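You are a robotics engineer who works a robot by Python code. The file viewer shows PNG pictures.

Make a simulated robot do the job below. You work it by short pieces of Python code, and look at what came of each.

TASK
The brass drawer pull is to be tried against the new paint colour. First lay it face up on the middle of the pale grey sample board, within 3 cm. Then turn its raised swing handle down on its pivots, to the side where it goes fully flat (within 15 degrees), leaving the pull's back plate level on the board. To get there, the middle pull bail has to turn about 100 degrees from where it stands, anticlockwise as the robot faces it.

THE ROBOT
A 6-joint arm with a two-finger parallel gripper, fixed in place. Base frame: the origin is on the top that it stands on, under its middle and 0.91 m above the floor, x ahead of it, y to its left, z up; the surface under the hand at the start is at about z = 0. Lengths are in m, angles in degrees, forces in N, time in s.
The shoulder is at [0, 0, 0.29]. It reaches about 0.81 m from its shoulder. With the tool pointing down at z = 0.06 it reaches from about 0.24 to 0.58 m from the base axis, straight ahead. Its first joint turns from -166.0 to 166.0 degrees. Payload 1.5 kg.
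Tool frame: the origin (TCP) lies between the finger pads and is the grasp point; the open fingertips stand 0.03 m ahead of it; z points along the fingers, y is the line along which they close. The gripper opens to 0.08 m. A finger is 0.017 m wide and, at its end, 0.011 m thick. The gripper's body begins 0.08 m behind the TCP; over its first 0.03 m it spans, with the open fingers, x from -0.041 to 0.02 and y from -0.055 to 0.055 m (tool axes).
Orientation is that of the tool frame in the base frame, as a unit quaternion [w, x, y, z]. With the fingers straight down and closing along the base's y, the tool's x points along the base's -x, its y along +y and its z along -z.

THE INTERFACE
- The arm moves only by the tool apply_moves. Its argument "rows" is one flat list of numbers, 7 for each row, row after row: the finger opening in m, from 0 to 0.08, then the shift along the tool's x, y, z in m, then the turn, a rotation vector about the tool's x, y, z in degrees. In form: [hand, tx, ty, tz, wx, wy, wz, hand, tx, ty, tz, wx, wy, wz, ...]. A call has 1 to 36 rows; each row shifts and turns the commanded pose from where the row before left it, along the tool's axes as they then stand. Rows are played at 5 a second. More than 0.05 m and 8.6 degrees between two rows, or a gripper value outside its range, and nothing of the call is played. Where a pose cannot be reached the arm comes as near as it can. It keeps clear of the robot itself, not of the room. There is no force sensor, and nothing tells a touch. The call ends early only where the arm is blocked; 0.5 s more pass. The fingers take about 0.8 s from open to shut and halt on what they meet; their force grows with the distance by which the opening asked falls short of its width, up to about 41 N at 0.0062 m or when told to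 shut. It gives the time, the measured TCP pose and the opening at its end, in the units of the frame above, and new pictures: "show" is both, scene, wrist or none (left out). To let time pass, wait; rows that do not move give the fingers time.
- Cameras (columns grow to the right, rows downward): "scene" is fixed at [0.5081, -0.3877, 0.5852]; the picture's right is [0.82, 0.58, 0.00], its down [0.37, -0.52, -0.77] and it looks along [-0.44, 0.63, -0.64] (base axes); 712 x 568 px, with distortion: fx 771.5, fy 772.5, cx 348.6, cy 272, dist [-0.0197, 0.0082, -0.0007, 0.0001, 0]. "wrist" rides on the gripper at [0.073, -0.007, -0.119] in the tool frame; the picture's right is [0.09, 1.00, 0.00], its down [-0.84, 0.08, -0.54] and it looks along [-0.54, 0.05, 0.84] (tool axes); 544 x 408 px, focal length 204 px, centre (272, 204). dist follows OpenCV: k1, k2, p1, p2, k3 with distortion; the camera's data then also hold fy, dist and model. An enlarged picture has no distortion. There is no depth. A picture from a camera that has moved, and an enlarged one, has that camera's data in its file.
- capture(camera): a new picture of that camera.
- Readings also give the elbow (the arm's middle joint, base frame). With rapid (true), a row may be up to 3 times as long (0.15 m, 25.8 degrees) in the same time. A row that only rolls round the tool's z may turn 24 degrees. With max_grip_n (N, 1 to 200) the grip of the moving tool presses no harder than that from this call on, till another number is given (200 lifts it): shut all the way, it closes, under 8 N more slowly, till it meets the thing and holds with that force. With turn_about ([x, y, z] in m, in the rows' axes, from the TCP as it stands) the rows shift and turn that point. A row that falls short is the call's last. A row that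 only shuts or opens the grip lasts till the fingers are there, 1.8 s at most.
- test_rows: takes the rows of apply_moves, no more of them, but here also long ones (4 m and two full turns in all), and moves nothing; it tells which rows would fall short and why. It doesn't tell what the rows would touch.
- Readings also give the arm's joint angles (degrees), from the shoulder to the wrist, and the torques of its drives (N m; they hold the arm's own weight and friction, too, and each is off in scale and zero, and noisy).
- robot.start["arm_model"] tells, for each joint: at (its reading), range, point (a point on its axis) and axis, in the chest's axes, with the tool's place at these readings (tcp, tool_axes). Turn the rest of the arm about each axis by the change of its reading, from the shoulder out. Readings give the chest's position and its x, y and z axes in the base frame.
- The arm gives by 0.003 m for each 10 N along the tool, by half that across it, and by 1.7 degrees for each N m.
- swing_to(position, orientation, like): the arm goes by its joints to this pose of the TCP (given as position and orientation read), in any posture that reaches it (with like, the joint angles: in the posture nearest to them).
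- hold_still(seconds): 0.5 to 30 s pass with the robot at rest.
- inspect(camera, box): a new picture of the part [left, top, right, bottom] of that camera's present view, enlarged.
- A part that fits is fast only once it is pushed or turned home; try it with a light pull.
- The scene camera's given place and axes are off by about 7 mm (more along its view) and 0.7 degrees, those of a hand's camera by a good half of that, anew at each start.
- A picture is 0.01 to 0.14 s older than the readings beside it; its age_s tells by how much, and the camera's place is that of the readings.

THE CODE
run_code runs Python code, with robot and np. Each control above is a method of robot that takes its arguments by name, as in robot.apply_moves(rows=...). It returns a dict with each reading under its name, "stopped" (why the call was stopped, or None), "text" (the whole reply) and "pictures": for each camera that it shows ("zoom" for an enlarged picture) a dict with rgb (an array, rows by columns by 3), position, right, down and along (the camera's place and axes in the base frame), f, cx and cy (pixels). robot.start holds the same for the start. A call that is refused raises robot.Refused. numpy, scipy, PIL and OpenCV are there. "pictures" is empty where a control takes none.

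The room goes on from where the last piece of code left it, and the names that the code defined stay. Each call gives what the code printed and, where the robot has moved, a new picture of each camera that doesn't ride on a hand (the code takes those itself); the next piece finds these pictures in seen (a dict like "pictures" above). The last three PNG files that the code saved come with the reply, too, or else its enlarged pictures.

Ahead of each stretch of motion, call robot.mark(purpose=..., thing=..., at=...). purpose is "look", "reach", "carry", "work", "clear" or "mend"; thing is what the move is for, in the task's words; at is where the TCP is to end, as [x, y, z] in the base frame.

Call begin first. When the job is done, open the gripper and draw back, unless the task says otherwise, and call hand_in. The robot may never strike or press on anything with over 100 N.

Request:
begin()

```text
The code runs in /workdir/runs/start0.
time_s: 0.0
position: [0.2975, 0.2937, 0.2593]
orientation: [0.0, 0.0, 1.0, 0.0]
gripper_width: 0.0799
joint angles: [-44.6, 23.2, 0.0, 87.1, -23.7, 82.5, 21.0]
joint torques: [-0.23, -10.21, 1.22, -3.72, 0.06, -0.12, -0.07]
elbow: [0.1043, 0.1048, 0.5567]
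chest position: [0.0007, -0.0002, 0.2907]
chest axes: [[1.0, 0.0, 0.0], [0.0, 1.0, 0.0], [0.0, 0.0, 1.0]]
at 0 s; pictures: scene
```

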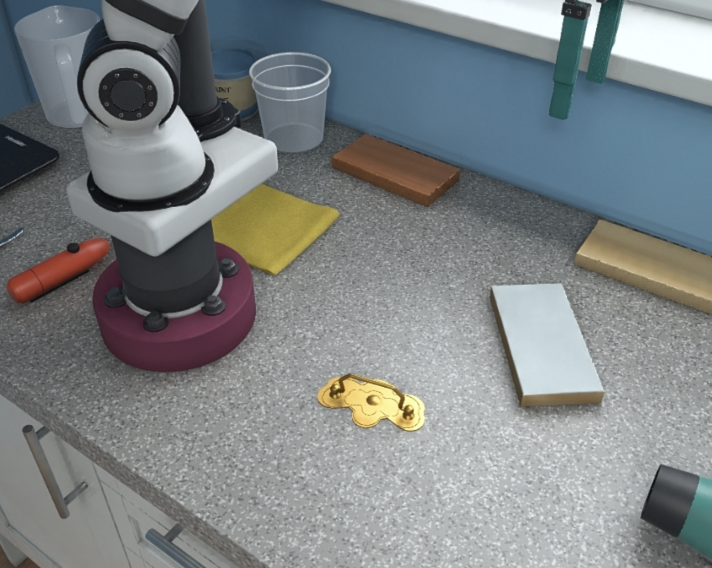

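```python
print(robot.start.keys())
print(robot.start['arm_model'])
print({k:(v if k!='rgb' else v.shape) for k,v in robot.start['pictures']['scene'].items()})
from PIL import Image
r=robot.inspect(camera='scene',box=[305,350,440,455])
z1=r['pictures']['zoom']
print({k:(v if k!='rgb' else v.shape) for k,v in z1.items()})
Image.fromarray(z1['rgb']).save('z1.png')
r=robot.inspect(camera='scene',box=[465,270,640,420])
z2=r['pictures']['zoom']
Image.fromarray(z2['rgb']).save('z2.png')
r=robot.capture(camera='wrist')
w0=r['pictures']['wrist']
print({k:(v if k!='rgb' else v.shape) for k,v in w0.items()})
Image.fromarray(w0['rgb']).save('w0.png')
```

```text
dict_keys(['stopped', 'text', 'time_s', 'position', 'orientation', 'gripper_width', 'joint angles', 'joint torques', 'elbow', 'chest position', 'chest axes', 'pictures', 'arm_model'])
{'at': [-44.64, 23.21, 0.0, 87.07, -23.73, 82.5, 20.96], 'range': [[-164.0, 164.0], [-84.0, 118.0], [0.0, 0.0], [2.0, 147.0], [-164.0, 164.0], [-164.0, 164.0], [-172.0, 172.0]], 'point': [[0.0, 0.0, -0.1], [0.0, 0.0, 0.0], [0.0252, 0.0249, 0.0827], [0.1037, 0.1025, 0.2639], [0.1709, 0.1688, 0.261], [0.298, 0.2943, 0.195], [0.2981, 0.2944, 0.125]], 'axis': [[0.0, 0.0, -1.0], [-0.7027, 0.7115, 0.0], [0.0, 0.0, 0.0], [-0.7027, 0.7115, 0.0], [0.6674, 0.6591, -0.3466], [-0.3092, 0.8088, -0.5002], [0.0016, 0.0006, -1.0]], 'slides': [False, False, False, False, False, False, False], 'tcp': [0.2984, 0.2945, -0.03], 'tool_axes': [[-1.0, -0.0003, -0.0016], [-0.0003, 1.0, 0.0006], [0.0016, 0.0006, -1.0]]}
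{'position': array([ 0.5081, -0.3877,  0.5852]), 'right': array([0.8172, 0.5764, 0.    ]), 'down': array([ 0.3692, -0.5234, -0.7679]), 'along': array([-0.4426,  0.6275, -0.6405]), 'f': 771.5, 'cx': 348.6, 'cy': 272.0, 'fy': 772.5, 'dist': array([-0.0197,  0.0082, -0.0007,  0.0001,  0.    ]), 'model': 'radial', 'age_s': 0.09, 'rgb': (568, 712, 3)}
{'position': array([ 0.5081, -0.3877,  0.5852]), 'right': array([0.8172, 0.5764, 0.    ]), 'down': array([ 0.3692, -0.5234, -0.7679]), 'along': array([-0.4426,  0.6275, -0.6405]), 'f': 4062.7, 'cx': 229.7, 'cy': -401.8, 'age_s': 0.09, 'rgb': (571, 712, 3)}
{'position': array([0.2241, 0.2881, 0.3779]), 'right': array([-0.0919,  0.9957,  0.0038]), 'down': array([0.8358, 0.075 , 0.5439]), 'along': array([ 0.5413,  0.0531, -0.8391]), 'f': 203.6, 'cx': 272.0, 'cy': 204.0, 'age_s': 0.026, 'rgb': (408, 544, 3)}
at 0 s; pictures: z1.png, z2.png, w0.png
```

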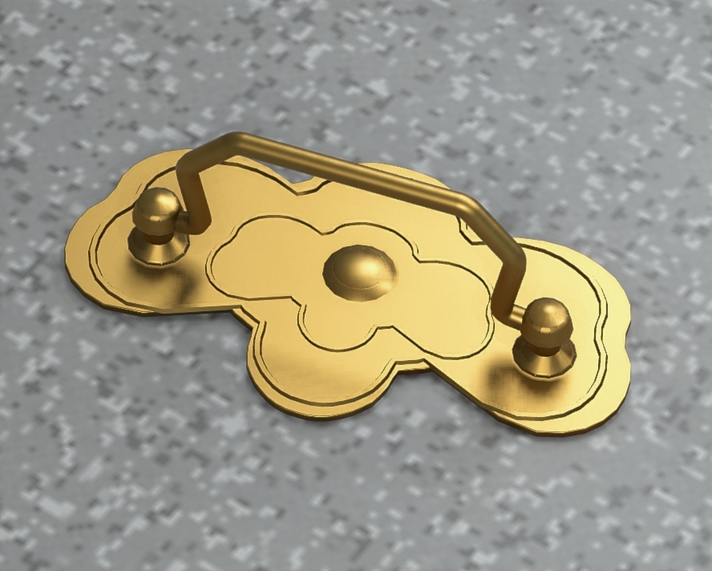

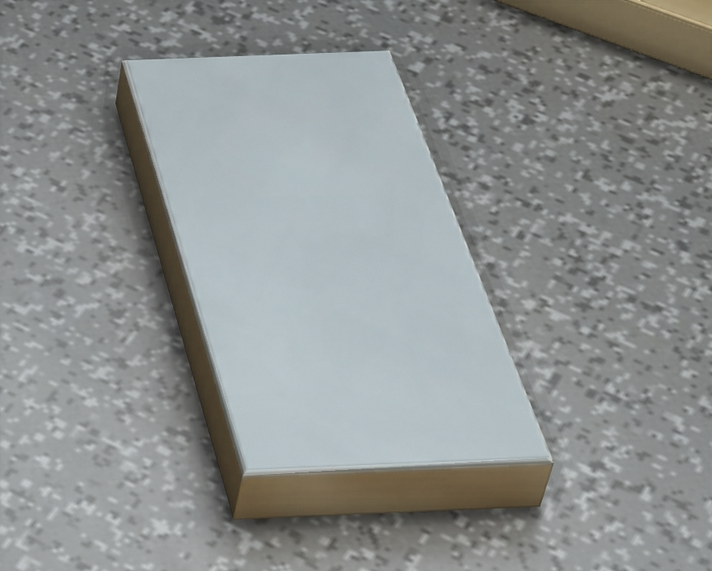

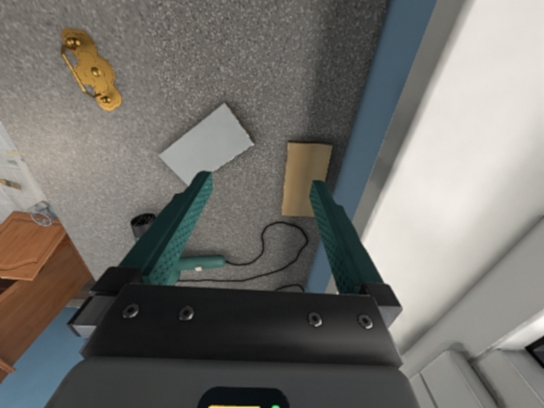

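```python
r=robot.inspect(camera='wrist',box=[30,20,152,118])
z3=r['pictures']['zoom']
Image.fromarray(z3['rgb']).save('z3.png')
r=robot.inspect(camera='wrist',box=[140,90,280,200])
z4=r['pictures']['zoom']
Image.fromarray(z4['rgb']).save('z4.png')
r=robot.inspect(camera='scene',box=[315,355,434,445])
z5=r['pictures']['zoom']
Image.fromarray(z5['rgb']).resize((z5['rgb'].shape[1]*2,z5['rgb'].shape[0]*2),Image.LANCZOS).save('z5.png')
for z in (z2,z3,z4,z5): print({k:(v if k!='rgb' else v.shape) for k,v in z.items()})
```

```text
{'position': array([ 0.5081, -0.3877,  0.5852]), 'right': array([0.8172, 0.5764, 0.    ]), 'down': array([ 0.3692, -0.5234, -0.7679]), 'along': array([-0.4426,  0.6275, -0.6405]), 'f': 2926.8, 'cx': -419.8, 'cy': 7.6, 'age_s': 0.09, 'rgb': (571, 712, 3)}
{'position': array([0.2241, 0.2881, 0.3779]), 'right': array([-0.0919,  0.9957,  0.0038]), 'down': array([0.8358, 0.075 , 0.5439]), 'along': array([ 0.5413,  0.0531, -0.8391]), 'f': 847.5, 'cx': 1025.6, 'cy': 766.0, 'age_s': 0.026, 'rgb': (408, 544, 3)}
{'position': array([0.2241, 0.2881, 0.3779]), 'right': array([-0.0919,  0.9957,  0.0038]), 'down': array([0.8358, 0.075 , 0.5439]), 'along': array([ 0.5413,  0.0531, -0.8391]), 'f': 755.1, 'cx': 502.0, 'cy': 422.8, 'age_s': 0.026, 'rgb': (408, 544, 3)}
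{'position': array([ 0.5081, -0.3877,  0.5852]), 'right': array([0.8172, 0.5764, 0.    ]), 'down': array([ 0.3692, -0.5234, -0.7679]), 'along': array([-0.4426,  0.6275, -0.6405]), 'f': 4609.4, 'cx': 201.1, 'cy': -479.6, 'age_s': 0.09, 'rgb': (571, 712, 3)}
at 0 s; pictures: z3.png, z4.png, z5.png
```

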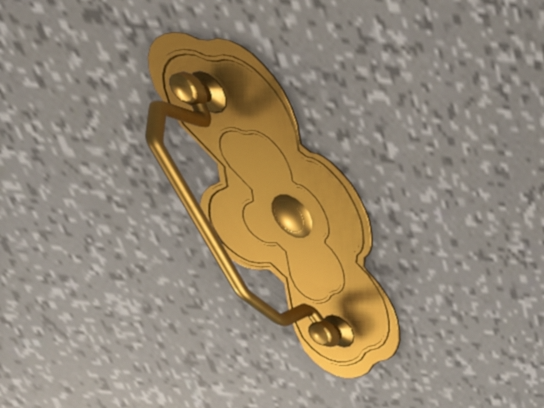

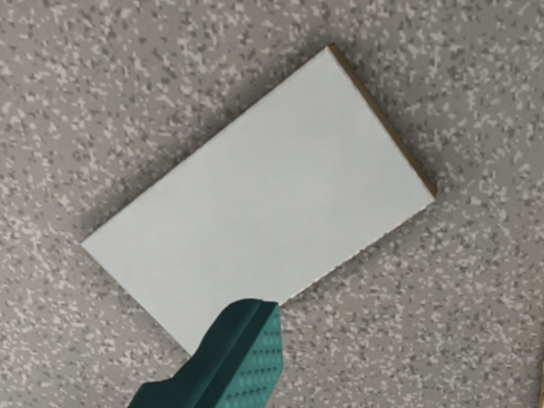

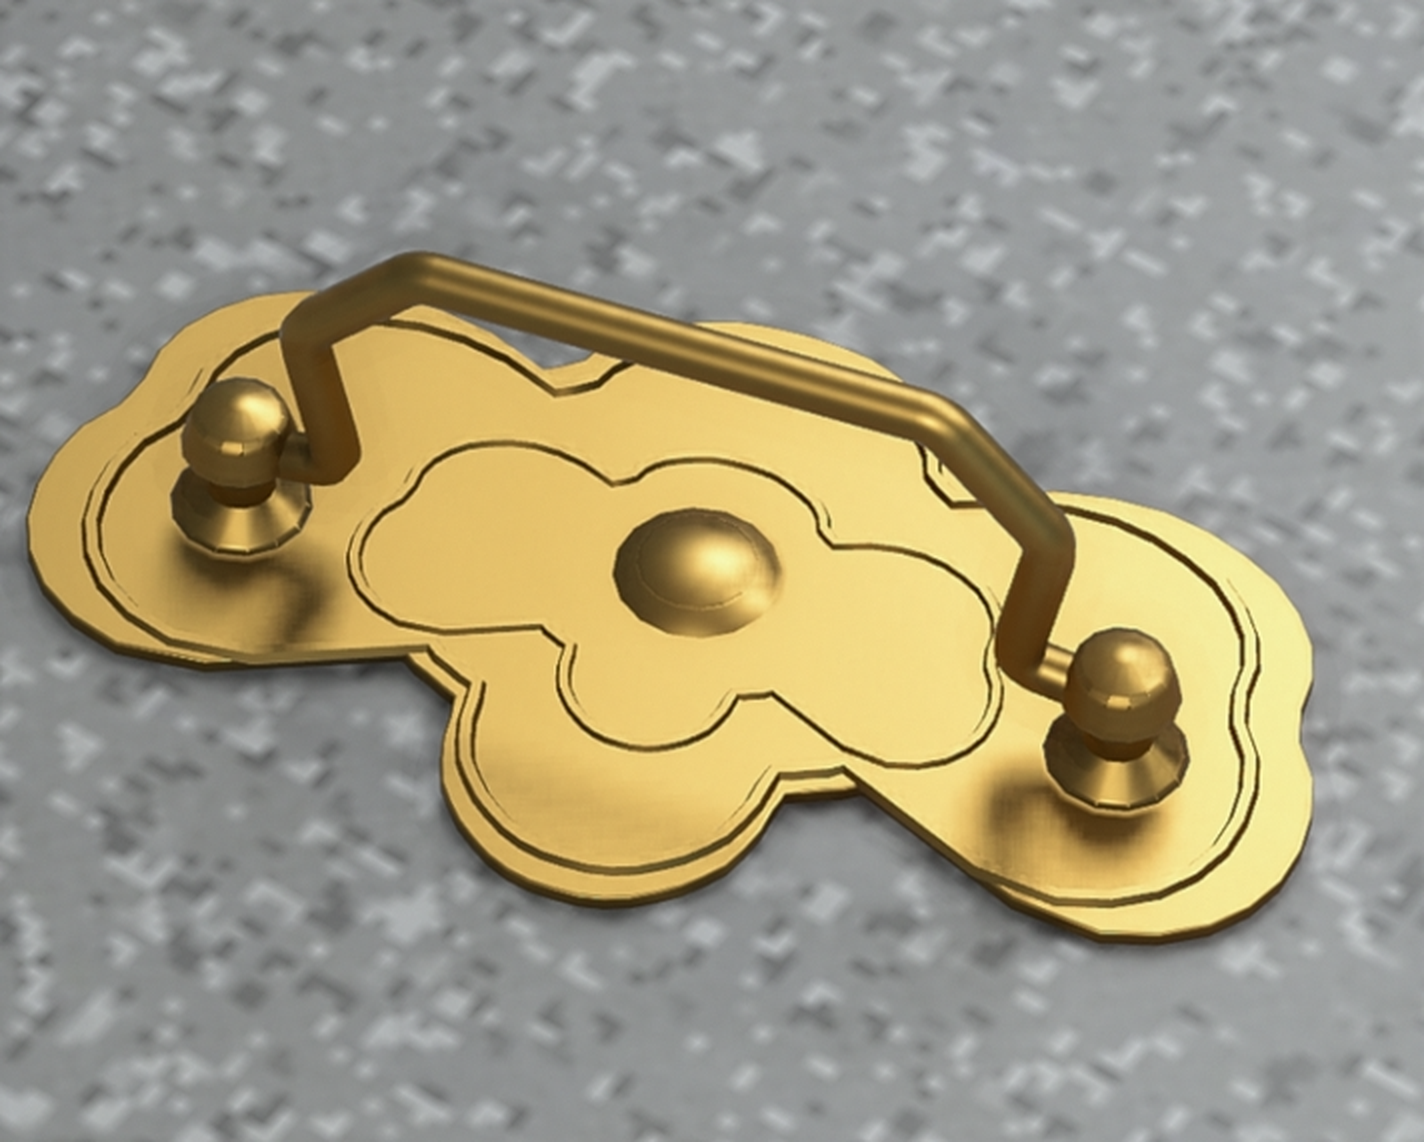

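```python
def ray(c,u,v):
    d=c['along']+c['right']*(u-c['cx'])/c['f']+c['down']*(v-c['cy'])/c.get('fy',c['f'])
    return np.array(c['position'],float),d/np.linalg.norm(d)
def tri(*rs):
    A=np.zeros((3,3));b=np.zeros(3)
    for p,d in rs:
        M=np.eye(3)-np.outer(d,d);A+=M;b+=M@p
    x=np.linalg.solve(A,b)
    return x,[np.linalg.norm((np.eye(3)-np.outer(d,d))@(x-p)) for p,d in rs]
def onz(r,z):
    p,d=r;return p+d*(z-p[2])/d[2]
def proj(c,P):
    q=np.array(P)-c['position']
    return np.array([c['cx']+c['f']*(q@c['right'])/(q@c['along']),c['cy']+c['f']*(q@c['down'])/(q@c['along'])])
np.set_printoptions(precision=4,suppress=True)
pts={'ballL':((235,431),(184,87)),'ballR':((1124,684),(322,332)),'dome':((697,565),(292,215)),'topL':((420,277),(155,140)),'topR':((940,418),(243,293)),'shL':((305,340),(157,108)),'shR':((1050,540),(283,320)),'elL':((335,460),(205,118)),'elR':((1022,665),(308,311))}
P={}
for k,(a,b) in pts.items():
    x,e=tri(ray(z5,a[0]/2,a[1]/2),ray(z3,*b));P[k]=x;print(k,x,np.array(e))
bp={'c1':((123,61),(330,45)),'c2':((390,51),(435,200)),'c3':((245,474),(82,243))}
for k,(a,b) in bp.items():
    x,e=tri(ray(z2,*a),ray(z4,*b));P[k]=x;print(k,x,np.array(e))
for k,(a,b) in bp.items():
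    print(k,onz(ray(z2,*a),0.018),onz(ray(z4,*b),0.018))
print(onz(ray(z2,552,461),0.018), onz(ray(z2,233,518),0), onz(ray(z2,541,506),0),onz(ray(z2,116,102),0))
```

```text
ballL [0.2121 0.0117 0.0242] [0.0019 0.0019]
ballR [0.2831 0.0311 0.0237] [0.001 0.001]
dome [0.246  0.0277 0.0158] [0.0016 0.0016]
topL [0.2273 0.0158 0.0484] [0.0018 0.0018]
topR [0.2685 0.0266 0.0489] [0.0016 0.0016]
shL [0.2188 0.0122 0.0388] [0.0019 0.0019]
shR [0.2774 0.0291 0.0385] [0.0016 0.0016]
elL [0.2199 0.0144 0.0234] [0.0018 0.0018]
elR [0.276  0.0282 0.0237] [0.0014 0.0014]
c1 [0.2687 0.2228 0.034 ] [0. 0.]
c2 [0.3291 0.2689 0.0351] [0.0012 0.0012]
c3 [0.3644 0.1027 0.0311] [0.0003 0.0003]
c1 [0.2617 0.2405 0.018 ] [0.2707 0.2197 0.018 ]
c2 [0.3245 0.2903 0.018 ] [0.3331 0.2674 0.018 ]
c3 [0.3608 0.1142 0.018 ] [0.37   0.0958 0.018 ]
[0.4229 0.1633 0.018 ] [0.36   0.1147 0.    ] [0.4235 0.1644 0.    ] [0.2608 0.2422 0.    ]
at 0 s; pictures: none, as the robot has not moved
```

```python
r=robot.inspect(camera='scene',box=[530,30,645,125])
z6=r['pictures']['zoom']
def save(z,name,s=2):
    Image.fromarray(z['rgb']).resize((z['rgb'].shape[1]*s,z['rgb'].shape[0]*s),Image.LANCZOS).save(name)
save(z6,'z6.png')
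r=robot.inspect(camera='wrist',box=[165,155,255,223]); z7=r['pictures']['zoom']; save(z7,'z7.png')
r=robot.inspect(camera='wrist',box=[275,160,365,228]); z8=r['pictures']['zoom']; save(z8,'z8.png')
print(r['position'] if 'position' in r else r.keys())
p0=np.array(robot.start['position'])
for z in (z6,z7,z8):
    print(z['f'],z['cx'],z['cy'])
    for sy in (-1,1):
        for sx in (-1,1):
            print(sy,sx,2*proj(z,p0+np.array([sx*0.0085,sy*0.04,-0.03])),2*proj(z,p0+np.array([sx*0.0085,sy*0.051,-0.03])))
```

```text
dict_keys(['stopped', 'text', '6.00 times; it has an f, cx and cy of its own', 'pictures'])
4610.0 -1075.6 1448.8
-1 -1 [ 265.3785 1081.1856] [ 207.3939 1137.4594]
-1 1 [ 468.5656 1142.5865] [ 411.9363 1200.0485]
1 -1 [656.1166 701.9759] [705.9325 653.6298]
1 1 [849.8762 755.669 ] [898.4532 706.3777]
1221.4 644.0 294.0
-1 -1 [657.4697 137.1452] [485.1581 122.6693]
-1 1 [669.3469 369.5525] [506.5938 356.6908]
1 -1 [1873.3212  239.2892] [2035.5395  252.9171]
1 1 [1819.6444  460.4554] [1973.3676  472.6034]
1221.4 -16.0 264.0
-1 -1 [-662.5303   77.1452] [-834.8419   62.6693]
-1 1 [-650.6531  309.5525] [-813.4062  296.6908]
1 -1 [553.3212 179.2892] [715.5395 192.9171]
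1 1 [499.6444 400.4554] [653.3676 412.6034]
at 0 s; pictures: z6.png, z7.png, z8.png
```

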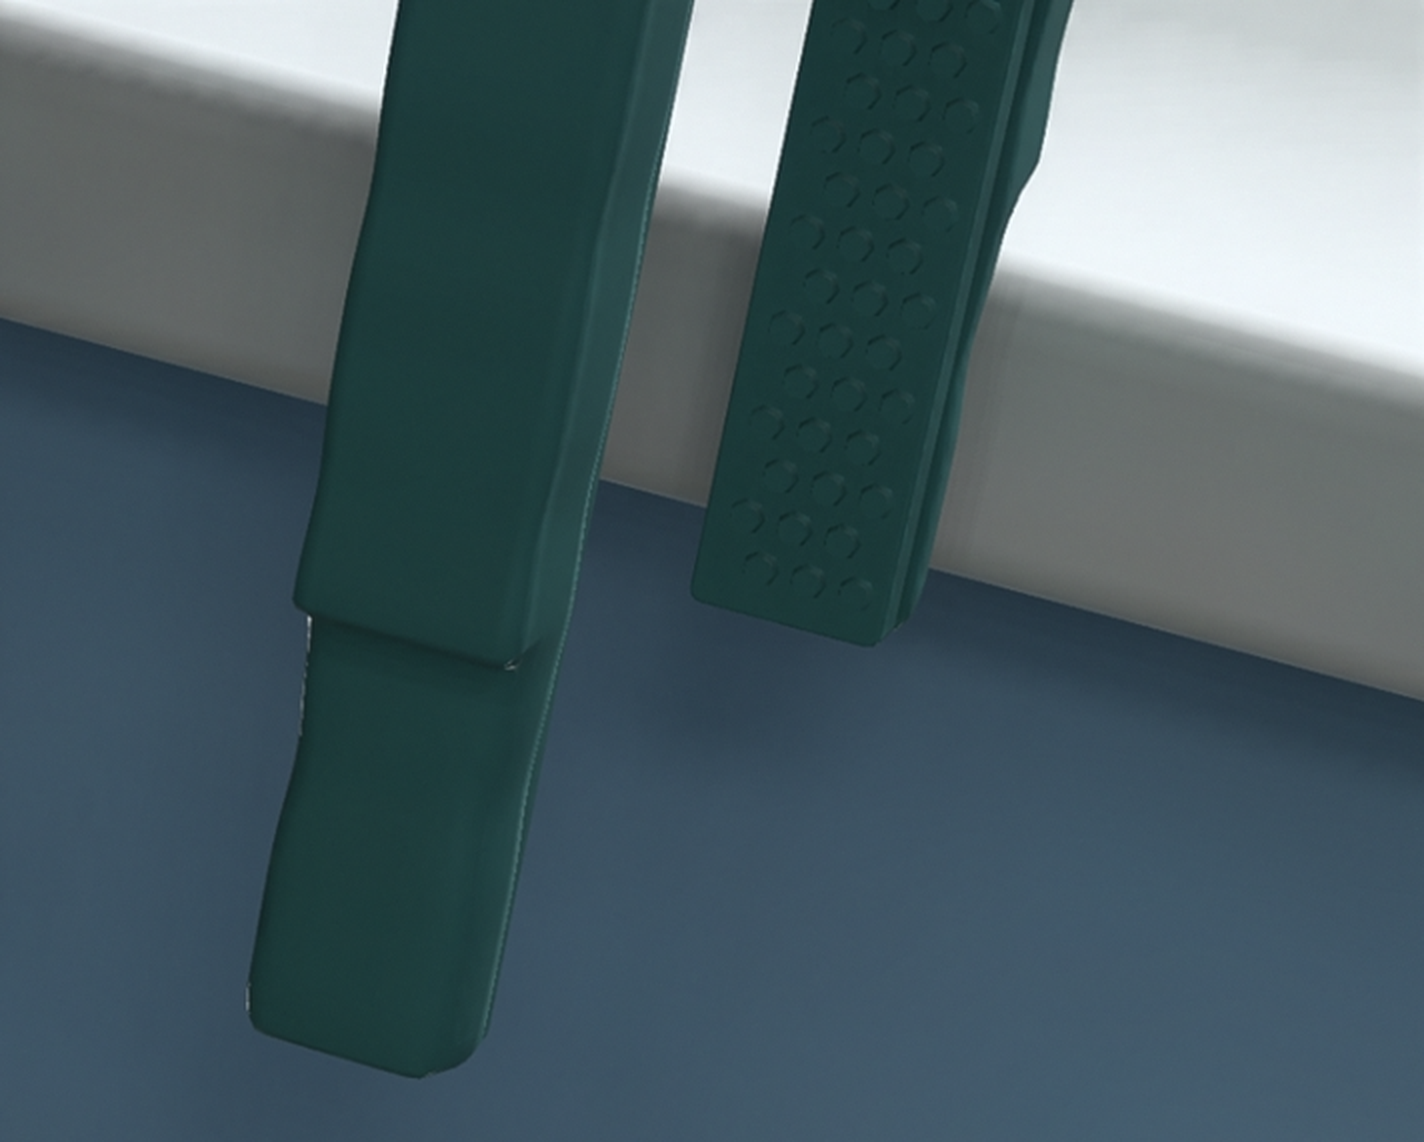

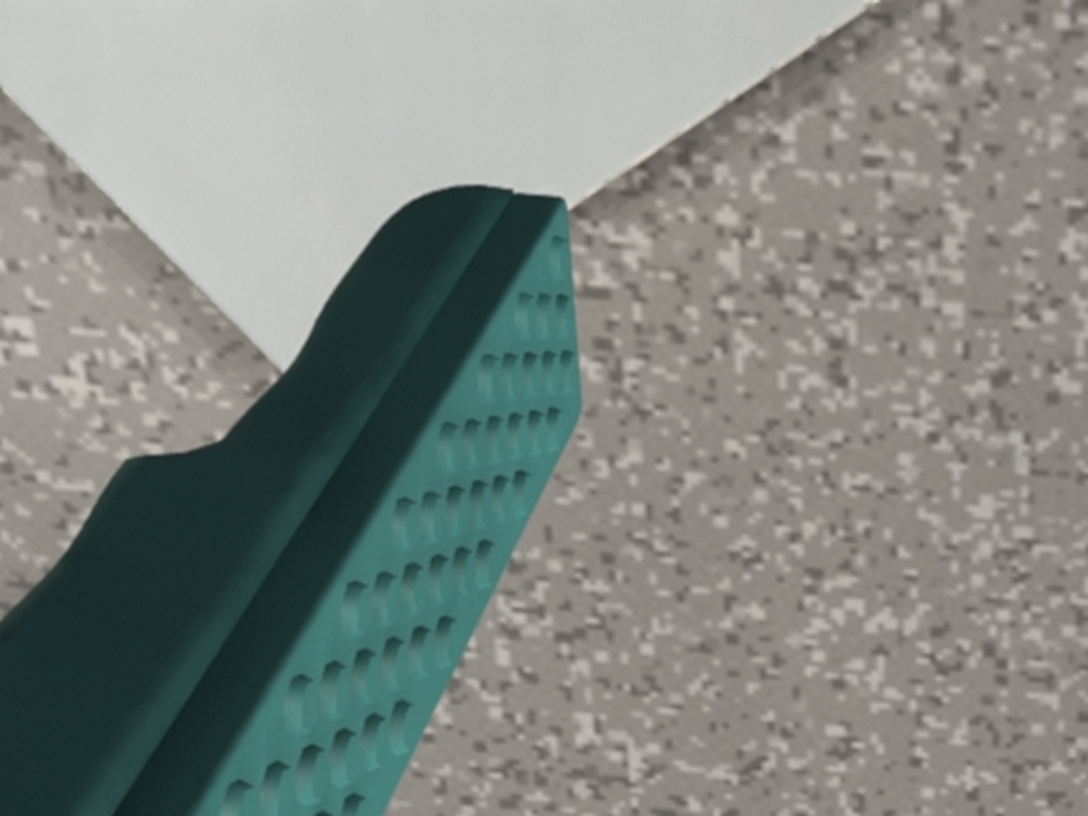

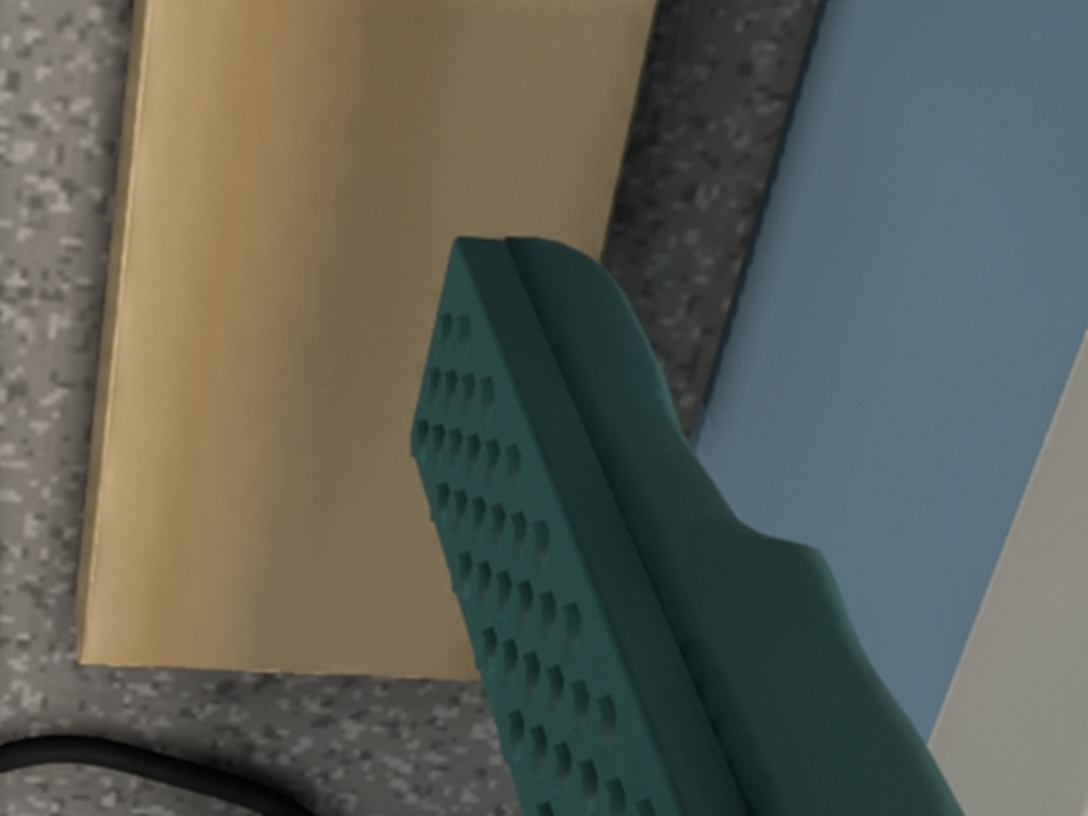

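```python
import cv2
from scipy.spatial.transform import Rotation as Rot
from scipy.optimize import least_squares
def Rq(q): return Rot.from_quat([q[1],q[2],q[3],q[0]]).as_matrix()
def camR(c): 
    M=np.stack([c['right'],c['down'],c['along']],1); U,_,Vt=np.linalg.svd(M); return U@Vt
cur=robot.start
def tag(c,kind,st=None):
    c=dict(c); c['kind']=kind
    if kind=='w':
        st=st or cur
        c['Rt']=Rq(st['orientation']); c['pt']=np.array(st['position'])
    return c
z1,z2,z5,z6=[tag(z,'s') for z in (z1,z2,z5,z6)]
z3,z4,z7,z8,w0=[tag(z,'w') for z in (z3,z4,z7,z8,w0)]
def pose(c,th):
    R=camR(c);p=np.array(c['position'])
    if c['kind']=='s':
        return Rot.from_rotvec(th[3:6]).as_matrix()@R,p+th[0:3]
    Rt=c['Rt']
    return Rot.from_rotvec(Rt@th[9:12]).as_matrix()@R,p+Rt@th[6:9]
def pj(c,X,th):
    R,p=pose(c,th);q=(np.atleast_2d(X)-p)@R
    return np.stack([c['cx']+c['f']*q[:,0]/q[:,2],c['cy']+c['f']*q[:,1]/q[:,2]],1)
def ry(c,u,v,th):
    R,p=pose(c,th);d=R@np.array([(u-c['cx'])/c['f'],(v-c['cy'])/c['f'],1]);return p,d/np.linalg.norm(d)
def warp(c,th,x0,y0,n,res,z=0):
    xs,ys=np.meshgrid(x0+(np.arange(n)-n/2)*res,y0+(np.arange(n)-n/2)*res)
    uv=pj(c,np.stack([xs.ravel(),ys.ravel(),np.full(n*n,z)],1),th).astype(np.float32)-0.5
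    g=cv2.cvtColor(c['rgb'],cv2.COLOR_RGB2GRAY).astype(np.float32)
    im=cv2.remap(g,uv[:,0].reshape(n,n),uv[:,1].reshape(n,n),cv2.INTER_LINEAR)
    return im
def hp(im): return cv2.GaussianBlur(im,(0,0),1.2)-cv2.GaussianBlur(im,(0,0),8)
def zoomat(cam,X,half,base):
    u,v=proj(base,X);H,W=base['rgb'].shape[:2]
    l=int(np.clip(u-half,0,W-2*half));t=int(np.clip(v-half*H/W,0,H-2*half*H/W))
    r=robot.inspect(camera=cam,box=[l,t,l+2*half,int(t+2*half*H/W)])
    return tag(r['pictures']['zoom'],cam[0])
def match(a,b,X,th,srch=60,n=80,res=0.0005):
    A=hp(warp(a,th,X[0],X[1],n,res,X[2]));B=hp(warp(b,th,X[0],X[1],n+2*srch,res,X[2]))
    m=cv2.matchTemplate(B,A,cv2.TM_CCOEFF_NORMED);_,mx,_,(i,j)=cv2.minMaxLoc(m)
    di=dj=0
    if 0<i<m.shape[1]-1 and 0<j<m.shape[0]-1:
        di=0.5*(m[j,i-1]-m[j,i+1])/(m[j,i-1]-2*m[j,i]+m[j,i+1]);dj=0.5*(m[j-1,i]-m[j+1,i])/(m[j-1,i]-2*m[j,i]+m[j+1,i])
    d=np.array([(i+di-srch)*res,(j+dj-srch)*res,0])
    return mx,d,pj(a,X,th)[0],pj(b,X+d,th)[0]
s0=robot.start['pictures']['scene']
th=np.zeros(12)
plane=[]
for X in [(0.17,0.08),(0.2,0.15),(0.27,0.12),(0.33,0.04),(0.33,-0.05),(0.25,-0.06),(0.40,0.03),(0.2,0.25),(0.22,0.33),(0.16,0.2),(0.42,0.07),(0.4,-0.08),(0.3,-0.12)]:
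    X=np.array([*X,0.]);a=zoomat('scene',X,90,s0);b=zoomat('wrist',X,60,w0)
    mx,d,ua,ub=match(a,b,X,th);print(X,round(mx,2),d)
    if mx>0.45: plane.append((X,[(a,ua),(b,ub)]))
Image.fromarray(np.zeros((8,8),np.uint8)).save('n.png')
```

```text
[0.17 0.08 0.  ] 0.48 [ 0.0111 -0.0199  0.    ]
[0.2  0.15 0.  ] 0.94 [ 0.0107 -0.0208  0.    ]
[0.27 0.12 0.  ] 0.96 [ 0.0101 -0.0199  0.    ]
[0.33 0.04 0.  ] 0.97 [ 0.01   -0.0186  0.    ]
[ 0.33 -0.05  0.  ] 0.97 [ 0.0103 -0.0175  0.    ]
[ 0.25 -0.06  0.  ] 0.96 [ 0.0108 -0.0179  0.    ]
[0.4  0.03 0.  ] 0.97 [ 0.0095 -0.018   0.    ]
[0.2  0.25 0.  ] 0.95 [ 0.0105 -0.0224  0.    ]
[0.22 0.33 0.  ] 0.95 [ 0.0101 -0.0238  0.    ]
[0.16 0.2  0.  ] 0.52 [ 0.0111 -0.0218  0.    ]
[0.42 0.07 0.  ] 0.96 [ 0.0092 -0.0184  0.    ]
[ 0.4  -0.08  0.  ] 0.16 [ 0.0098 -0.017   0.    ]
[ 0.3  -0.12  0.  ] 0.2 [0.0037 0.0216 0.    ]
at 0 s; pictures: n.png
```

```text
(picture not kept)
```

```python
plane=[p for p in plane if not (abs(p[0][0]-0.17)<1e-6 or abs(p[0][0]-0.16)<1e-6)]
known=[]  # (world point, cam, uv, sigma_m)
for c,uv,o in [(z7,(565,198),(-0.0085,-0.04)),(z7,(581,412),(0.0085,-0.04)),(z8,(457,237),(-0.0085,0.04)),(z8,(411,452),(0.0085,0.04)),(z6,(690,600),(-0.0085,0.04)),(z6,(878,648),(0.0085,0.04))]:
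    known.append((p0+np.array([o[0],o[1],-0.03]),c,np.array(uv)/2,0.0007))
free={k:[(z5,np.array(a)/2),(z3,np.array(b))] for k,(a,b) in pts.items()}
free.update({k:[(z2,np.array(a)),(z4,np.array(b))] for k,(a,b) in bp.items()})
def perp(r,X):
    p,d=r;v=X-p;return v-d*(v@d)
def solve(th0,zs=0.002):
    def res(x):
        th=x[:12];z=x[12];out=[th[0:3]/0.007,th[3:6]/0.01,th[6:9]/0.004,th[9:12]/0.006,[z/zs]]
        for X,obs in plane:
            rs=[ry(c,*uv,th) for c,uv in obs]
            Y=np.mean([onz(r,z) for r in rs],0)
            for r in rs: out.append(perp(r,Y)/0.0003)
        for k,obs in free.items():
            rs=[ry(c,*uv,th) for c,uv in obs];Y,_=tri(*rs)
            for r in rs: out.append(perp(r,Y)/0.0006)
        for X,c,uv,s in known: out.append(perp(ry(c,*uv,th),X)/s)
        return np.concatenate(out)
    s=least_squares(res,np.r_[th0,0],x_scale=0.005)
    cov=np.linalg.inv(s.jac.T@s.jac)
    print('cost',s.cost,'z',s.x[12],'sd',np.sqrt(np.diag(cov)))
    return s.x[:12],s.x[12]
th,zt=solve(th);print(th)
for k,obs in free.items():
    P[k],e=tri(*[ry(c,*uv,th) for c,uv in obs]);print(k,P[k],np.array(e))
for X,c,uv,s in known: print(perp(ry(c,*uv,th),X))
zb=np.mean([P[k][2] for k in bp])
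print(zb,[onz(ry(z2,*uv,th),zb) for uv in [(123,61),(390,51),(245,474),(552,461)]])
print([onz(ry(z2,*uv,th),zt) for uv in [(116,102),(233,518),(541,506)]])
```

```text
cost 4.809055737354642 z 0.0012626118587664061 sd [0.0033 0.0041 0.0024 0.0021 0.0026 0.0041 0.0007 0.0007 0.0009 0.0029
 0.0023 0.0041 0.0014]
[ 0.0038 -0.0014 -0.0017 -0.0075 -0.0018  0.005   0.004   0.0059  0.0004
 -0.0001  0.0013  0.0007]
ballL [0.2089 0.0094 0.0118] [0.0001 0.0001]
ballR [0.2816 0.0291 0.0114] [0.0004 0.0004]
dome [0.2437 0.0257 0.0031] [0. 0.]
topL [0.2246 0.0135 0.0366] [0.0001 0.0001]
topR [0.2667 0.0245 0.0373] [0.0001 0.0001]
shL [0.2158 0.0099 0.0268] [0.0001 0.0001]
shR [0.2758 0.027  0.0266] [0.0002 0.0002]
elL [0.217  0.0122 0.0109] [0.0001 0.0001]
elR [0.2744 0.0262 0.0114] [0. 0.]
c1 [0.2662 0.2259 0.0182] [0.0002 0.0002]
c2 [0.3283 0.2736 0.0193] [0.0003 0.0003]
c3 [0.3647 0.1023 0.0186] [0.0001 0.0001]
[-0.0003  0.0002 -0.0002]
[0.0005 0.0003 0.0002]
[-0.0003 -0.0002 -0.0002]
[-0.0001 -0.0003 -0.0002]
[-0.0003  0.0001  0.0004]
[0.0003 0.0001 0.    ]
0.018702610773625977 [array([0.2666, 0.2254, 0.0187]), array([0.3284, 0.2746, 0.0187]), array([0.3647, 0.1022, 0.0187]), array([0.4259, 0.1509, 0.0187])]
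[array([0.2659, 0.2266, 0.0013]), array([0.3641, 0.1022, 0.0013]), array([0.4266, 0.1514, 0.0013])]
at 0 s; pictures: none, as the robot has not moved
```

```python
from scipy.spatial.transform import Slerp
ez=np.array([0,0,1.])
def an(psi):
    s=np.radians(psi);return np.array([np.cos(s),np.sin(s),0]),np.array([-np.sin(s),np.cos(s),0])
def Rhand(psi,t):
    a,n=an(psi);t=np.radians(t);z=-np.cos(t)*ez-np.sin(t)*n;x=-a
    return np.stack([x,np.cross(z,x),z],1)
cmd=[np.array(robot.start['position']),Rq(robot.start['orientation'])]
def mkrows(wps,start=None):
    p,R=start or cmd;rows=[]
    for g,p2,R2 in wps:
        rows+=[float(g),*(R.T@(p2-p)),*np.degrees(Rot.from_matrix(R.T@R2).as_rotvec())];p,R=p2,R2
    return [float(v) for v in rows]
def go(wps,**kw):
    global cur
    rows=mkrows(wps);M=np.array(rows).reshape(-1,7)
    print('rows',len(M),'max step',np.linalg.norm(M[:,1:4],axis=1).max().round(4),np.linalg.norm(M[:,4:],axis=1).max().round(2))
    r=robot.apply_moves(rows=rows,**kw);cur=r
    cmd[0],cmd[1]=wps[-1][1].copy(),wps[-1][2].copy()
    print('stopped',r['stopped'],'t',r['time_s'],'pos',r['position'],'err',np.array(r['position'])-cmd[0],'rot err',np.degrees(Rot.from_matrix(Rq(r['orientation'])@cmd[1].T).as_rotvec()),'w',r['gripper_width'])
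    print(r['joint angles'],r['joint torques'])
    return r
psi0=15.1;B=(P['topL']+P['topR'])/2;L=0.007
Cb=np.array([0.3464,0.1883,0.0187]);psi1=-51.6
for t0,t1 in [(-35,20),(-25,25)]:
    R0=Rhand(psi0,t0);G=B-(0.03-L)*R0[:,2]
    R1=Rhand(psi1,t0);a1,n1=an(psi1);piv=Cb-0.005*n1+0.0105*ez
    G1=piv+0.0255*ez-(0.03-L)*R1[:,2]
    R2=Rhand(psi1,t1);s=np.radians(t1-t0);G2=piv+0.0255*(np.cos(s)*ez+np.sin(s)*n1)-(0.03-L)*R2[:,2]
    R3=Rhand(psi1,5);G3=piv+0.0255*n1-0.03*R3[:,2]
    w=[(0.03,G-0.06*R0[:,2],R0),(0.03,G,R0),(0,G+0.06*ez,R0),(0,G1+0.04*ez,R1),(0,G1,R1),(0,G2,R2),(0,G3,R3)]
    print(G,G1,G2,G3)
    print(robot.test_rows(rows=mkrows(w))['text'])
```

```text
[0.2491 0.0062 0.0558] [0.3321 0.177  0.0735] [0.365  0.2031 0.0654] [0.3645 0.2027 0.0591]
would fall short: row 6, 7 (row 6: the arm can't take that pose from this posture; short by 0.033 m and 42.0 degrees; another posture of the arm reaches the last pose)
[0.2482 0.0096 0.0578] [0.3349 0.1792 0.0755] [0.3654 0.2034 0.0664] [0.3645 0.2027 0.0591]
would fall short: row 6 (row 6: the arm can't take that pose from this posture; short by 0.037 m and 47.0 degrees; another posture of the arm reaches the last pose)
at 0 s; pictures: scene
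```

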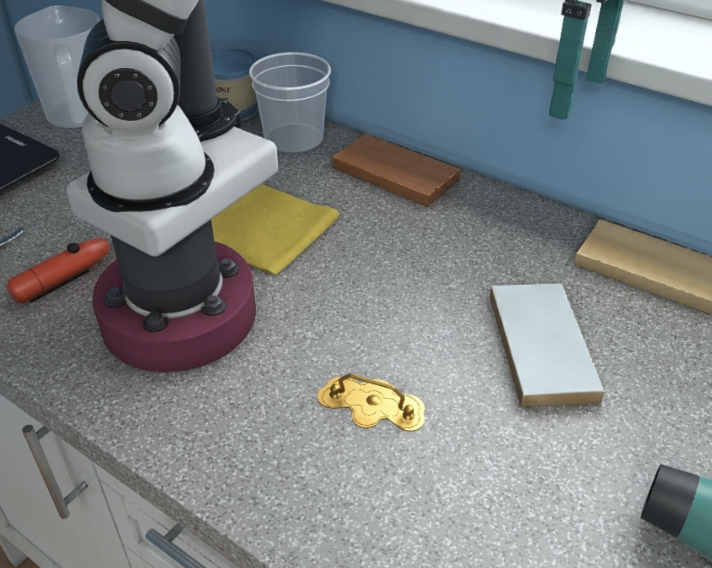

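```python
am=robot.start['arm_model'];ch=np.array(robot.start['chest position'])
q0=np.array(am['at']);idx=[0,1,3,4,5,6]
AX=np.array(am['axis'],float);PT=np.array(am['point'],float)
def fk(q,full=False):
    R=np.eye(3);t=np.zeros(3);js=[]
    for i in idx:
        js.append(R@PT[i]+t+ch)
        Ri=Rot.from_rotvec(AX[i]/np.linalg.norm(AX[i])*np.radians(q[i]-q0[i])).as_matrix()
        t=R@(PT[i]-Ri@PT[i])+t;R=R@Ri
    p=R@np.array(am['tcp'])+t+ch;Rt=R@np.array(am['tool_axes']).T
    return (p,Rt,js) if full else (p,Rt)
lo=np.array(am['range'])[idx,0];hi=np.array(am['range'])[idx,1]
def ik(p,R,q):
    def f(x):
        qq=np.zeros(7);qq[idx]=x;pp,RR=fk(qq)
        return np.r_[(pp-p)*1000,np.degrees(Rot.from_matrix(RR@R.T).as_rotvec())*3]
    s=least_squares(f,np.clip(np.array(q)[idx],lo+1e-3,hi-1e-3),bounds=(lo,hi));qq=np.zeros(7);qq[idx]=s.x
    return qq,np.linalg.norm(s.fun)
def interp(a,b,n):
    sl=Slerp([0,1],Rot.from_matrix([a[1],b[1]]))
    return [(a[0]+(b[0]-a[0])*s,sl(s).as_matrix()) for s in np.linspace(0,1,n+1)[1:]]
def track(ps,q):
    out=[]
    for p,R in ps:
        q,e=ik(p,R,q);out.append((q,e))
    return out
for t in (-45,-35,-25,-10,0):
    R0=Rhand(psi0,t);G=B-(0.03-L)*R0[:,2]
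    o=track(interp(cmd,(G,R0),10),q0);print('pick',t,o[-1][0].round(0),round(max(e for _,e in o),1))
for psi in (-51.6,-30,15,128.4-360,128.4):
    a1,n1=an(psi);piv=Cb-0.005*n1+0.0105*ez
    R1=Rhand(psi,-45);G1=piv+0.0255*ez-(0.03-L)*R1[:,2]
    q=track(interp(cmd,(G1,R1),14),q0)[-1][0]
    for t in range(-45,50,10):
        R2=Rhand(psi,t);s=np.radians(np.clip(t+35,0,100));G2=piv+0.0255*(np.cos(s)*ez+np.sin(s)*n1)-(0.03-L)*R2[:,2]
        q,e=ik(G2,R2,q);print(psi,t,q.round(0),round(e,1))
```

```text
pick -45 [ 27.  46.   0. 121.  23.  64. -96.] 0.0
pick -35 [ 23.  39.   0. 128.  27.  52. -88.] 0.0
pick -25 [ 17.  33.   0. 133.  29.  40. -79.] 0.0
pick -10 [  5.  27.   0. 140.  23.  23. -54.] 0.0
pick 0 [ -4.  25.   0. 142.  -4.  15. -14.] 0.0
-51.6 -45 [ -21.   37.    0.  146.  148.   56. -106.] 0.0
-51.6 -35 [-23.  31.   0. 141. 152.  32. -94.] 0.0
-51.6 -25 [-25.  30.   0. 132. 136.  10. -63.] 0.0
-51.6 -15 [-30.  31.   0. 125. 164.  -8. -78.] 15.3
-51.6 -5 [-33.  34.   0. 117. 164. -22. -70.] 28.4
-51.6 5 [-35.  38.   0. 111. 164. -33. -64.] 45.4
-51.6 15 [-37.  42.   0. 106. 164. -42. -61.] 64.7
-51.6 25 [-38.  46.   0. 101. 164. -49. -59.] 85.1
-51.6 35 [-39.  50.   0.  96. 164. -56. -58.] 105.9
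-51.6 45 [-40.  54.   0.  92. 164. -62. -58.] 126.6
-30 -45 [ -7.  38.   0. 138. 111.  50. -99.] 0.0
-30 -35 [-13.  33.   0. 134. 108.  32. -79.] 0.0
-30 -25 [-18.  32.   0. 128.  81.  19. -39.] 0.0
-30 -15 [-23.  33.   0. 120.  25.  21.  20.] 0.0
-30 -5 [-28.  36.   0. 110.  -3.  34.  44.] 0.0
-30 5 [-31.  42.   0.  99. -17.  51.  50.] 0.0
-30 15 [-34.  49.   0.  87. -26.  68.  50.] 0.0
-30 25 [-36.  58.   0.  73. -36.  87.  46.] 0.0
-30 35 [-38.  68.   0.  56. -47. 108.  37.] 0.0
-30 45 [-39.  84.   0.  30. -69. 139.  16.] 0.0
15 -45 [ -2.  48.   0. 106.  39.  65. -77.] 0.0
15 -35 [ -7.  43.   0. 109.  36.  55. -64.] 0.0
15 -25 [-13.  39.   0. 110.  29.  46. -48.] 0.0
15 -15 [-20.  37.   0. 110.  16.  40. -28.] 0.0
15 -5 [-27.  37.   0. 108.  -1.  40.  -6.] 0.0
15 5 [-33.  39.   0. 105. -19.  44.  13.] 0.0
15 15 [-39.  43.   0. 100. -33.  53.  25.] 0.0
15 25 [-44.  48.   0.  94. -44.  63.  31.] 0.0
15 35 [-49.  54.   0.  87. -53.  75.  34.] 0.0
15 45 [-52.  62.   0.  79. -62.  88.  32.] 0.0
-231.6 -45 [ -32.   81.    0.   30.  -66.  149. -157.] 0.0
-231.6 -35 [ -31.   66.    0.   56.  -41.  113. -133.] 0.0
-231.6 -25 [ -31.   55.    0.   75.  -30.   89. -122.] 0.0
-231.6 -15 [ -30.   47.    0.   90.  -21.   69. -116.] 0.0
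-231.6 -5 [ -29.   40.    0.  103.  -14.   49. -111.] 0.0
-231.6 5 [ -28.   34.    0.  115.   -5.   30. -110.] 0.0
-231.6 15 [ -26.   31.    0.  126.   19.   10. -126.] 0.0
-231.6 25 [-24.  31.   0. 136. -25. -14. -71.] 0.0
-231.6 35 [-22.  35.   0. 143.  -8. -38. -79.] 0.0
-231.6 45 [-19.  43.   0. 147.  -0. -63. -77.] 2.9
128.4 -45 [ -32.   81.    0.   30.  -66.  149. -157.] 0.0
128.4 -35 [ -31.   66.    0.   56.  -41.  113. -133.] 0.0
128.4 -25 [ -31.   55.    0.   75.  -30.   89. -122.] 0.0
128.4 -15 [ -30.   47.    0.   90.  -21.   69. -116.] 0.0
128.4 -5 [ -29.   40.    0.  103.  -14.   49. -111.] 0.0
128.4 5 [ -28.   34.    0.  115.   -5.   30. -110.] 0.0
128.4 15 [ -26.   31.    0.  126.   19.   10. -126.] 0.0
128.4 25 [-24.  31.   0. 136. -25. -14. -71.] 0.0
128.4 35 [-22.  35.   0. 143.  -8. -38. -79.] 0.0
128.4 45 [-19.  43.   0. 147.  -0. -63. -77.] 2.9
at 0 s; pictures: none, as the robot has not moved
```

```python
t0,t1=-10,35
R0=Rhand(psi0,t0);G=B-(0.03-L)*R0[:,2]
R1=Rhand(psi1,t0);a1,n1=an(psi1);piv=Cb-0.005*n1+0.0105*ez
G1=piv+0.0255*ez-(0.03-L)*R1[:,2]
R2=Rhand(psi1,t1);s=np.radians(t1-t0);G2=piv+0.0255*(np.cos(s)*ez+np.sin(s)*n1)-(0.03-L)*R2[:,2]
R3=Rhand(psi1,5);G3=piv+0.0255*n1-0.03*R3[:,2]
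w=[(0.03,G-0.05*R0[:,2],R0),(0.03,G,R0),(0,G+0.05*ez,R0),(0,G1+0.03*ez,R1),(0,G1,R1),(0,G2,R2),(0,G3,R3)]
print(robot.test_rows(rows=mkrows(w))['text'])
q=q0;prev=tuple(cmd)
for g,p,R in w:
    o=track(interp(prev,(p,R),4),q);prev=(p,R);q=o[-1][0]
    for qq,e in o: print(qq.round(0),round(e,1))
    print('   joints',[j.round(2) for j in fk(q,True)[2][2:]])
# wall foot and sill
ws=tag(s0,'s')
print('wall foot',[onz(ry(ws,*uv,th),0) for uv in [(480,175),(600,215),(712,255)]])
print('wall foot wrist',[onz(ry(w0,*uv,th),0) for uv in [(388,10),(335,190),(306,290)]])
for zz in (0.1,0.15,0.2): print(zz,onz(ry(ws,520,52,th),zz),onz(ry(w0,400,100,th),zz))
```

```text
every row is in reach
[-37.  15.   0. 108. -15.  66.  13.] 0.0
[-25.  10.   0. 124.  -7.  53.  -1.] 0.0
[-11.  11.   0. 134.   2.  42. -22.] 0.0
[  7.  16.   0. 138.   9.  35. -47.] 0.0
   joints [array([ 0.11, -0.01,  0.57]), array([ 0.18, -0.02,  0.5 ]), array([ 0.26, -0.03,  0.33]), array([ 0.26, -0.02,  0.26])]
[  6.  19.   0. 139.  12.  32. -48.] 0.0
[  6.  21.   0. 139.  15.  29. -49.] 0.0
[  5.  24.   0. 139.  19.  26. -51.] 0.0
[  5.  27.   0. 140.  23.  23. -54.] 0.0
   joints [array([ 0.16, -0.01,  0.55]), array([ 0.21, -0.02,  0.47]), array([ 0.26, -0.02,  0.28]), array([ 0.25, -0.01,  0.21])]
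[  5.  24.   0. 140.  19.  26. -51.] 0.0
[  5.  21.   0. 140.  16.  29. -49.] 0.0
[  5.  18.   0. 139.  13.  32. -47.] 0.0
[  5.  16.   0. 139.  10.  35. -46.] 0.0
   joints [array([ 0.11, -0.01,  0.57]), array([ 0.18, -0.02,  0.5 ]), array([ 0.26, -0.02,  0.33]), array([ 0.25, -0.01,  0.26])]
[ -4.  17.   0. 136.  14.  31. -23.] 0.0
[-12.  20.   0. 132.  14.  28.   4.] 0.0
[-20.  23.   0. 127.   8.  27.  35.] 0.0
[-27.  27.   0. 118.  -3.  28.  68.] 0.0
   joints [array([0.15, 0.08, 0.54]), array([0.21, 0.11, 0.49]), array([0.31, 0.16, 0.33]), array([0.32, 0.17, 0.26])]
[-27.  28.   0. 119.  -2.  27.  68.] 0.0
[-27.  30.   0. 119.  -1.  25.  68.] 0.0
[-27.  31.   0. 119.  -1.  24.  68.] 0.0
[-27.  32.   0. 119.   0.  22.  68.] 0.0
   joints [array([0.16, 0.08, 0.53]), array([0.23, 0.12, 0.47]), array([0.31, 0.16, 0.3 ]), array([0.32, 0.17, 0.23])]
[-29.  38.   0. 106. -12.  43.  69.] 0.0
[-30.  46.   0.  91. -20.  65.  65.] 0.0
[-31.  56.   0.  73. -29.  88.  58.] 0.0
[-31.  69.   0.  51. -42. 115.  46.] 0.0
   joints [array([0.25, 0.15, 0.37]), array([0.33, 0.2 , 0.35]), array([0.47, 0.28, 0.25]), array([0.44, 0.26, 0.19])]
[-31.  62.   0.  65. -33.  97.  55.] 0.0
[-31.  55.   0.  76. -26.  81.  61.] 0.0
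[-30.  50.   0.  86. -20.  66.  65.] 0.0
[-30.  45.   0.  95. -15.  52.  68.] 0.0
   joints [array([0.2 , 0.12, 0.48]), array([0.27, 0.16, 0.43]), array([0.38, 0.21, 0.28]), array([0.38, 0.21, 0.21])]
wall foot [array([0.1379, 0.4437, 0.    ]), array([0.3075, 0.4494, 0.    ]), array([0.4477, 0.4489, 0.    ])]
wall foot wrist [array([0.1341, 0.4471, 0.    ]), array([0.416 , 0.4474, 0.    ]), array([0.7637, 0.4491, 0.    ])]
0.1 [0.0947 0.6252 0.1   ] [0.2339 0.4536 0.1   ]
0.15 [0.1378 0.5203 0.15  ] [0.2314 0.4248 0.15  ]
0.2 [0.1809 0.4154 0.2   ] [0.229  0.3961 0.2   ]
at 0 s; pictures: scene
```

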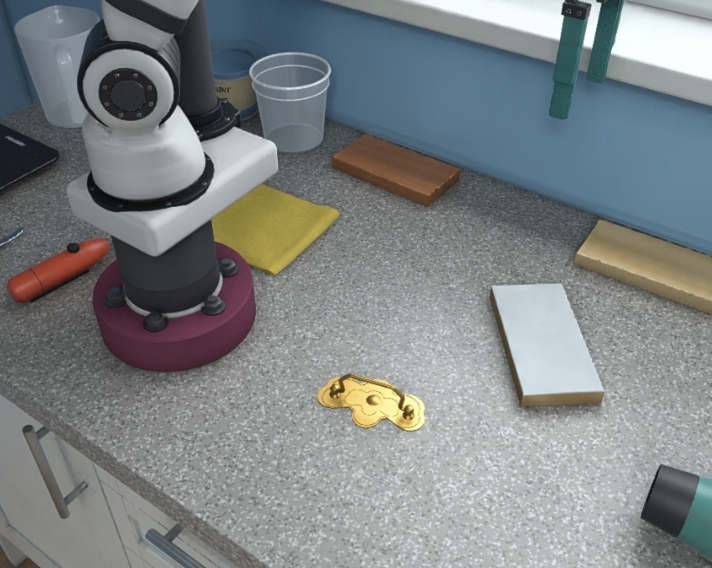

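```python
def ease(n): 
    s=np.linspace(0,1,n+1)[1:];return 0.5-0.5*np.cos(np.pi*s)
def bez(ps,s):
    ps=[np.array(p) for p in ps]
    while len(ps)>1: ps=[a+(b-a)*s for a,b in zip(ps[:-1],ps[1:])]
    return ps[0]
def curve(ctrl,Ra,Rb,ga,gb,n,rs=lambda s:s,gs=lambda s:s):
    ss=np.linspace(0,1,400);pp=np.array([bez(ctrl,s) for s in ss]);d=np.r_[0,np.cumsum(np.linalg.norm(np.diff(pp,axis=0),axis=1))];d/=d[-1]
    sl=Slerp([0,1],Rot.from_matrix([Ra,Rb]))
    return [(ga+(gb-ga)*float(np.clip(gs(s),0,1)),bez(ctrl,np.interp(s,d,ss)),sl(float(np.clip(rs(s),0,1))).as_matrix()) for s in ease(n)]
pre=G-0.04*R0[:,2]
w=curve([cmd[0],pre-0.09*R0[:,2],pre],cmd[1],R0,0.08,0.03,13)
# opening: steps of more than 3 mm only
gs=[0.08,0.08,0.073,0.065,0.057,0.049,0.042,0.036,0.03,0.03,0.03,0.03,0.03]
w=[(g,p,R) for g,(_,p,R) in zip(gs,w)]
robot.mark(purpose='reach',thing='brass drawer pull',at=[float(v) for v in G])
r=go(w,show='wrist')
w1=tag(r['pictures']['wrist'],'w');save(w1,'w1.png')
sA=zoomat('scene',B+np.array([0,0,0.015]),75,s0);save(sA,'sA.png')
wA=zoomat('wrist',B-np.array([0,0,0.012]),95,w1);save(wA,'wA.png')
```

```text
rows 13 max step 0.0423 2.18
stopped None t 3.0 pos [0.2499, 0.0088, 0.0983] err [ 0.0014  0.0004 -0.0007] rot err [ 0.0528  0.0892 -0.216 ] w 0.03
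[6.6, 18.4, 0.0, 138.4, 11.7, 33.0, -48.2] [-0.61, -7.84, 1.43, -1.49, -0.01, -0.08, -0.03]
at 3 s; pictures: scene, w1.png, sA.png, wA.png
```

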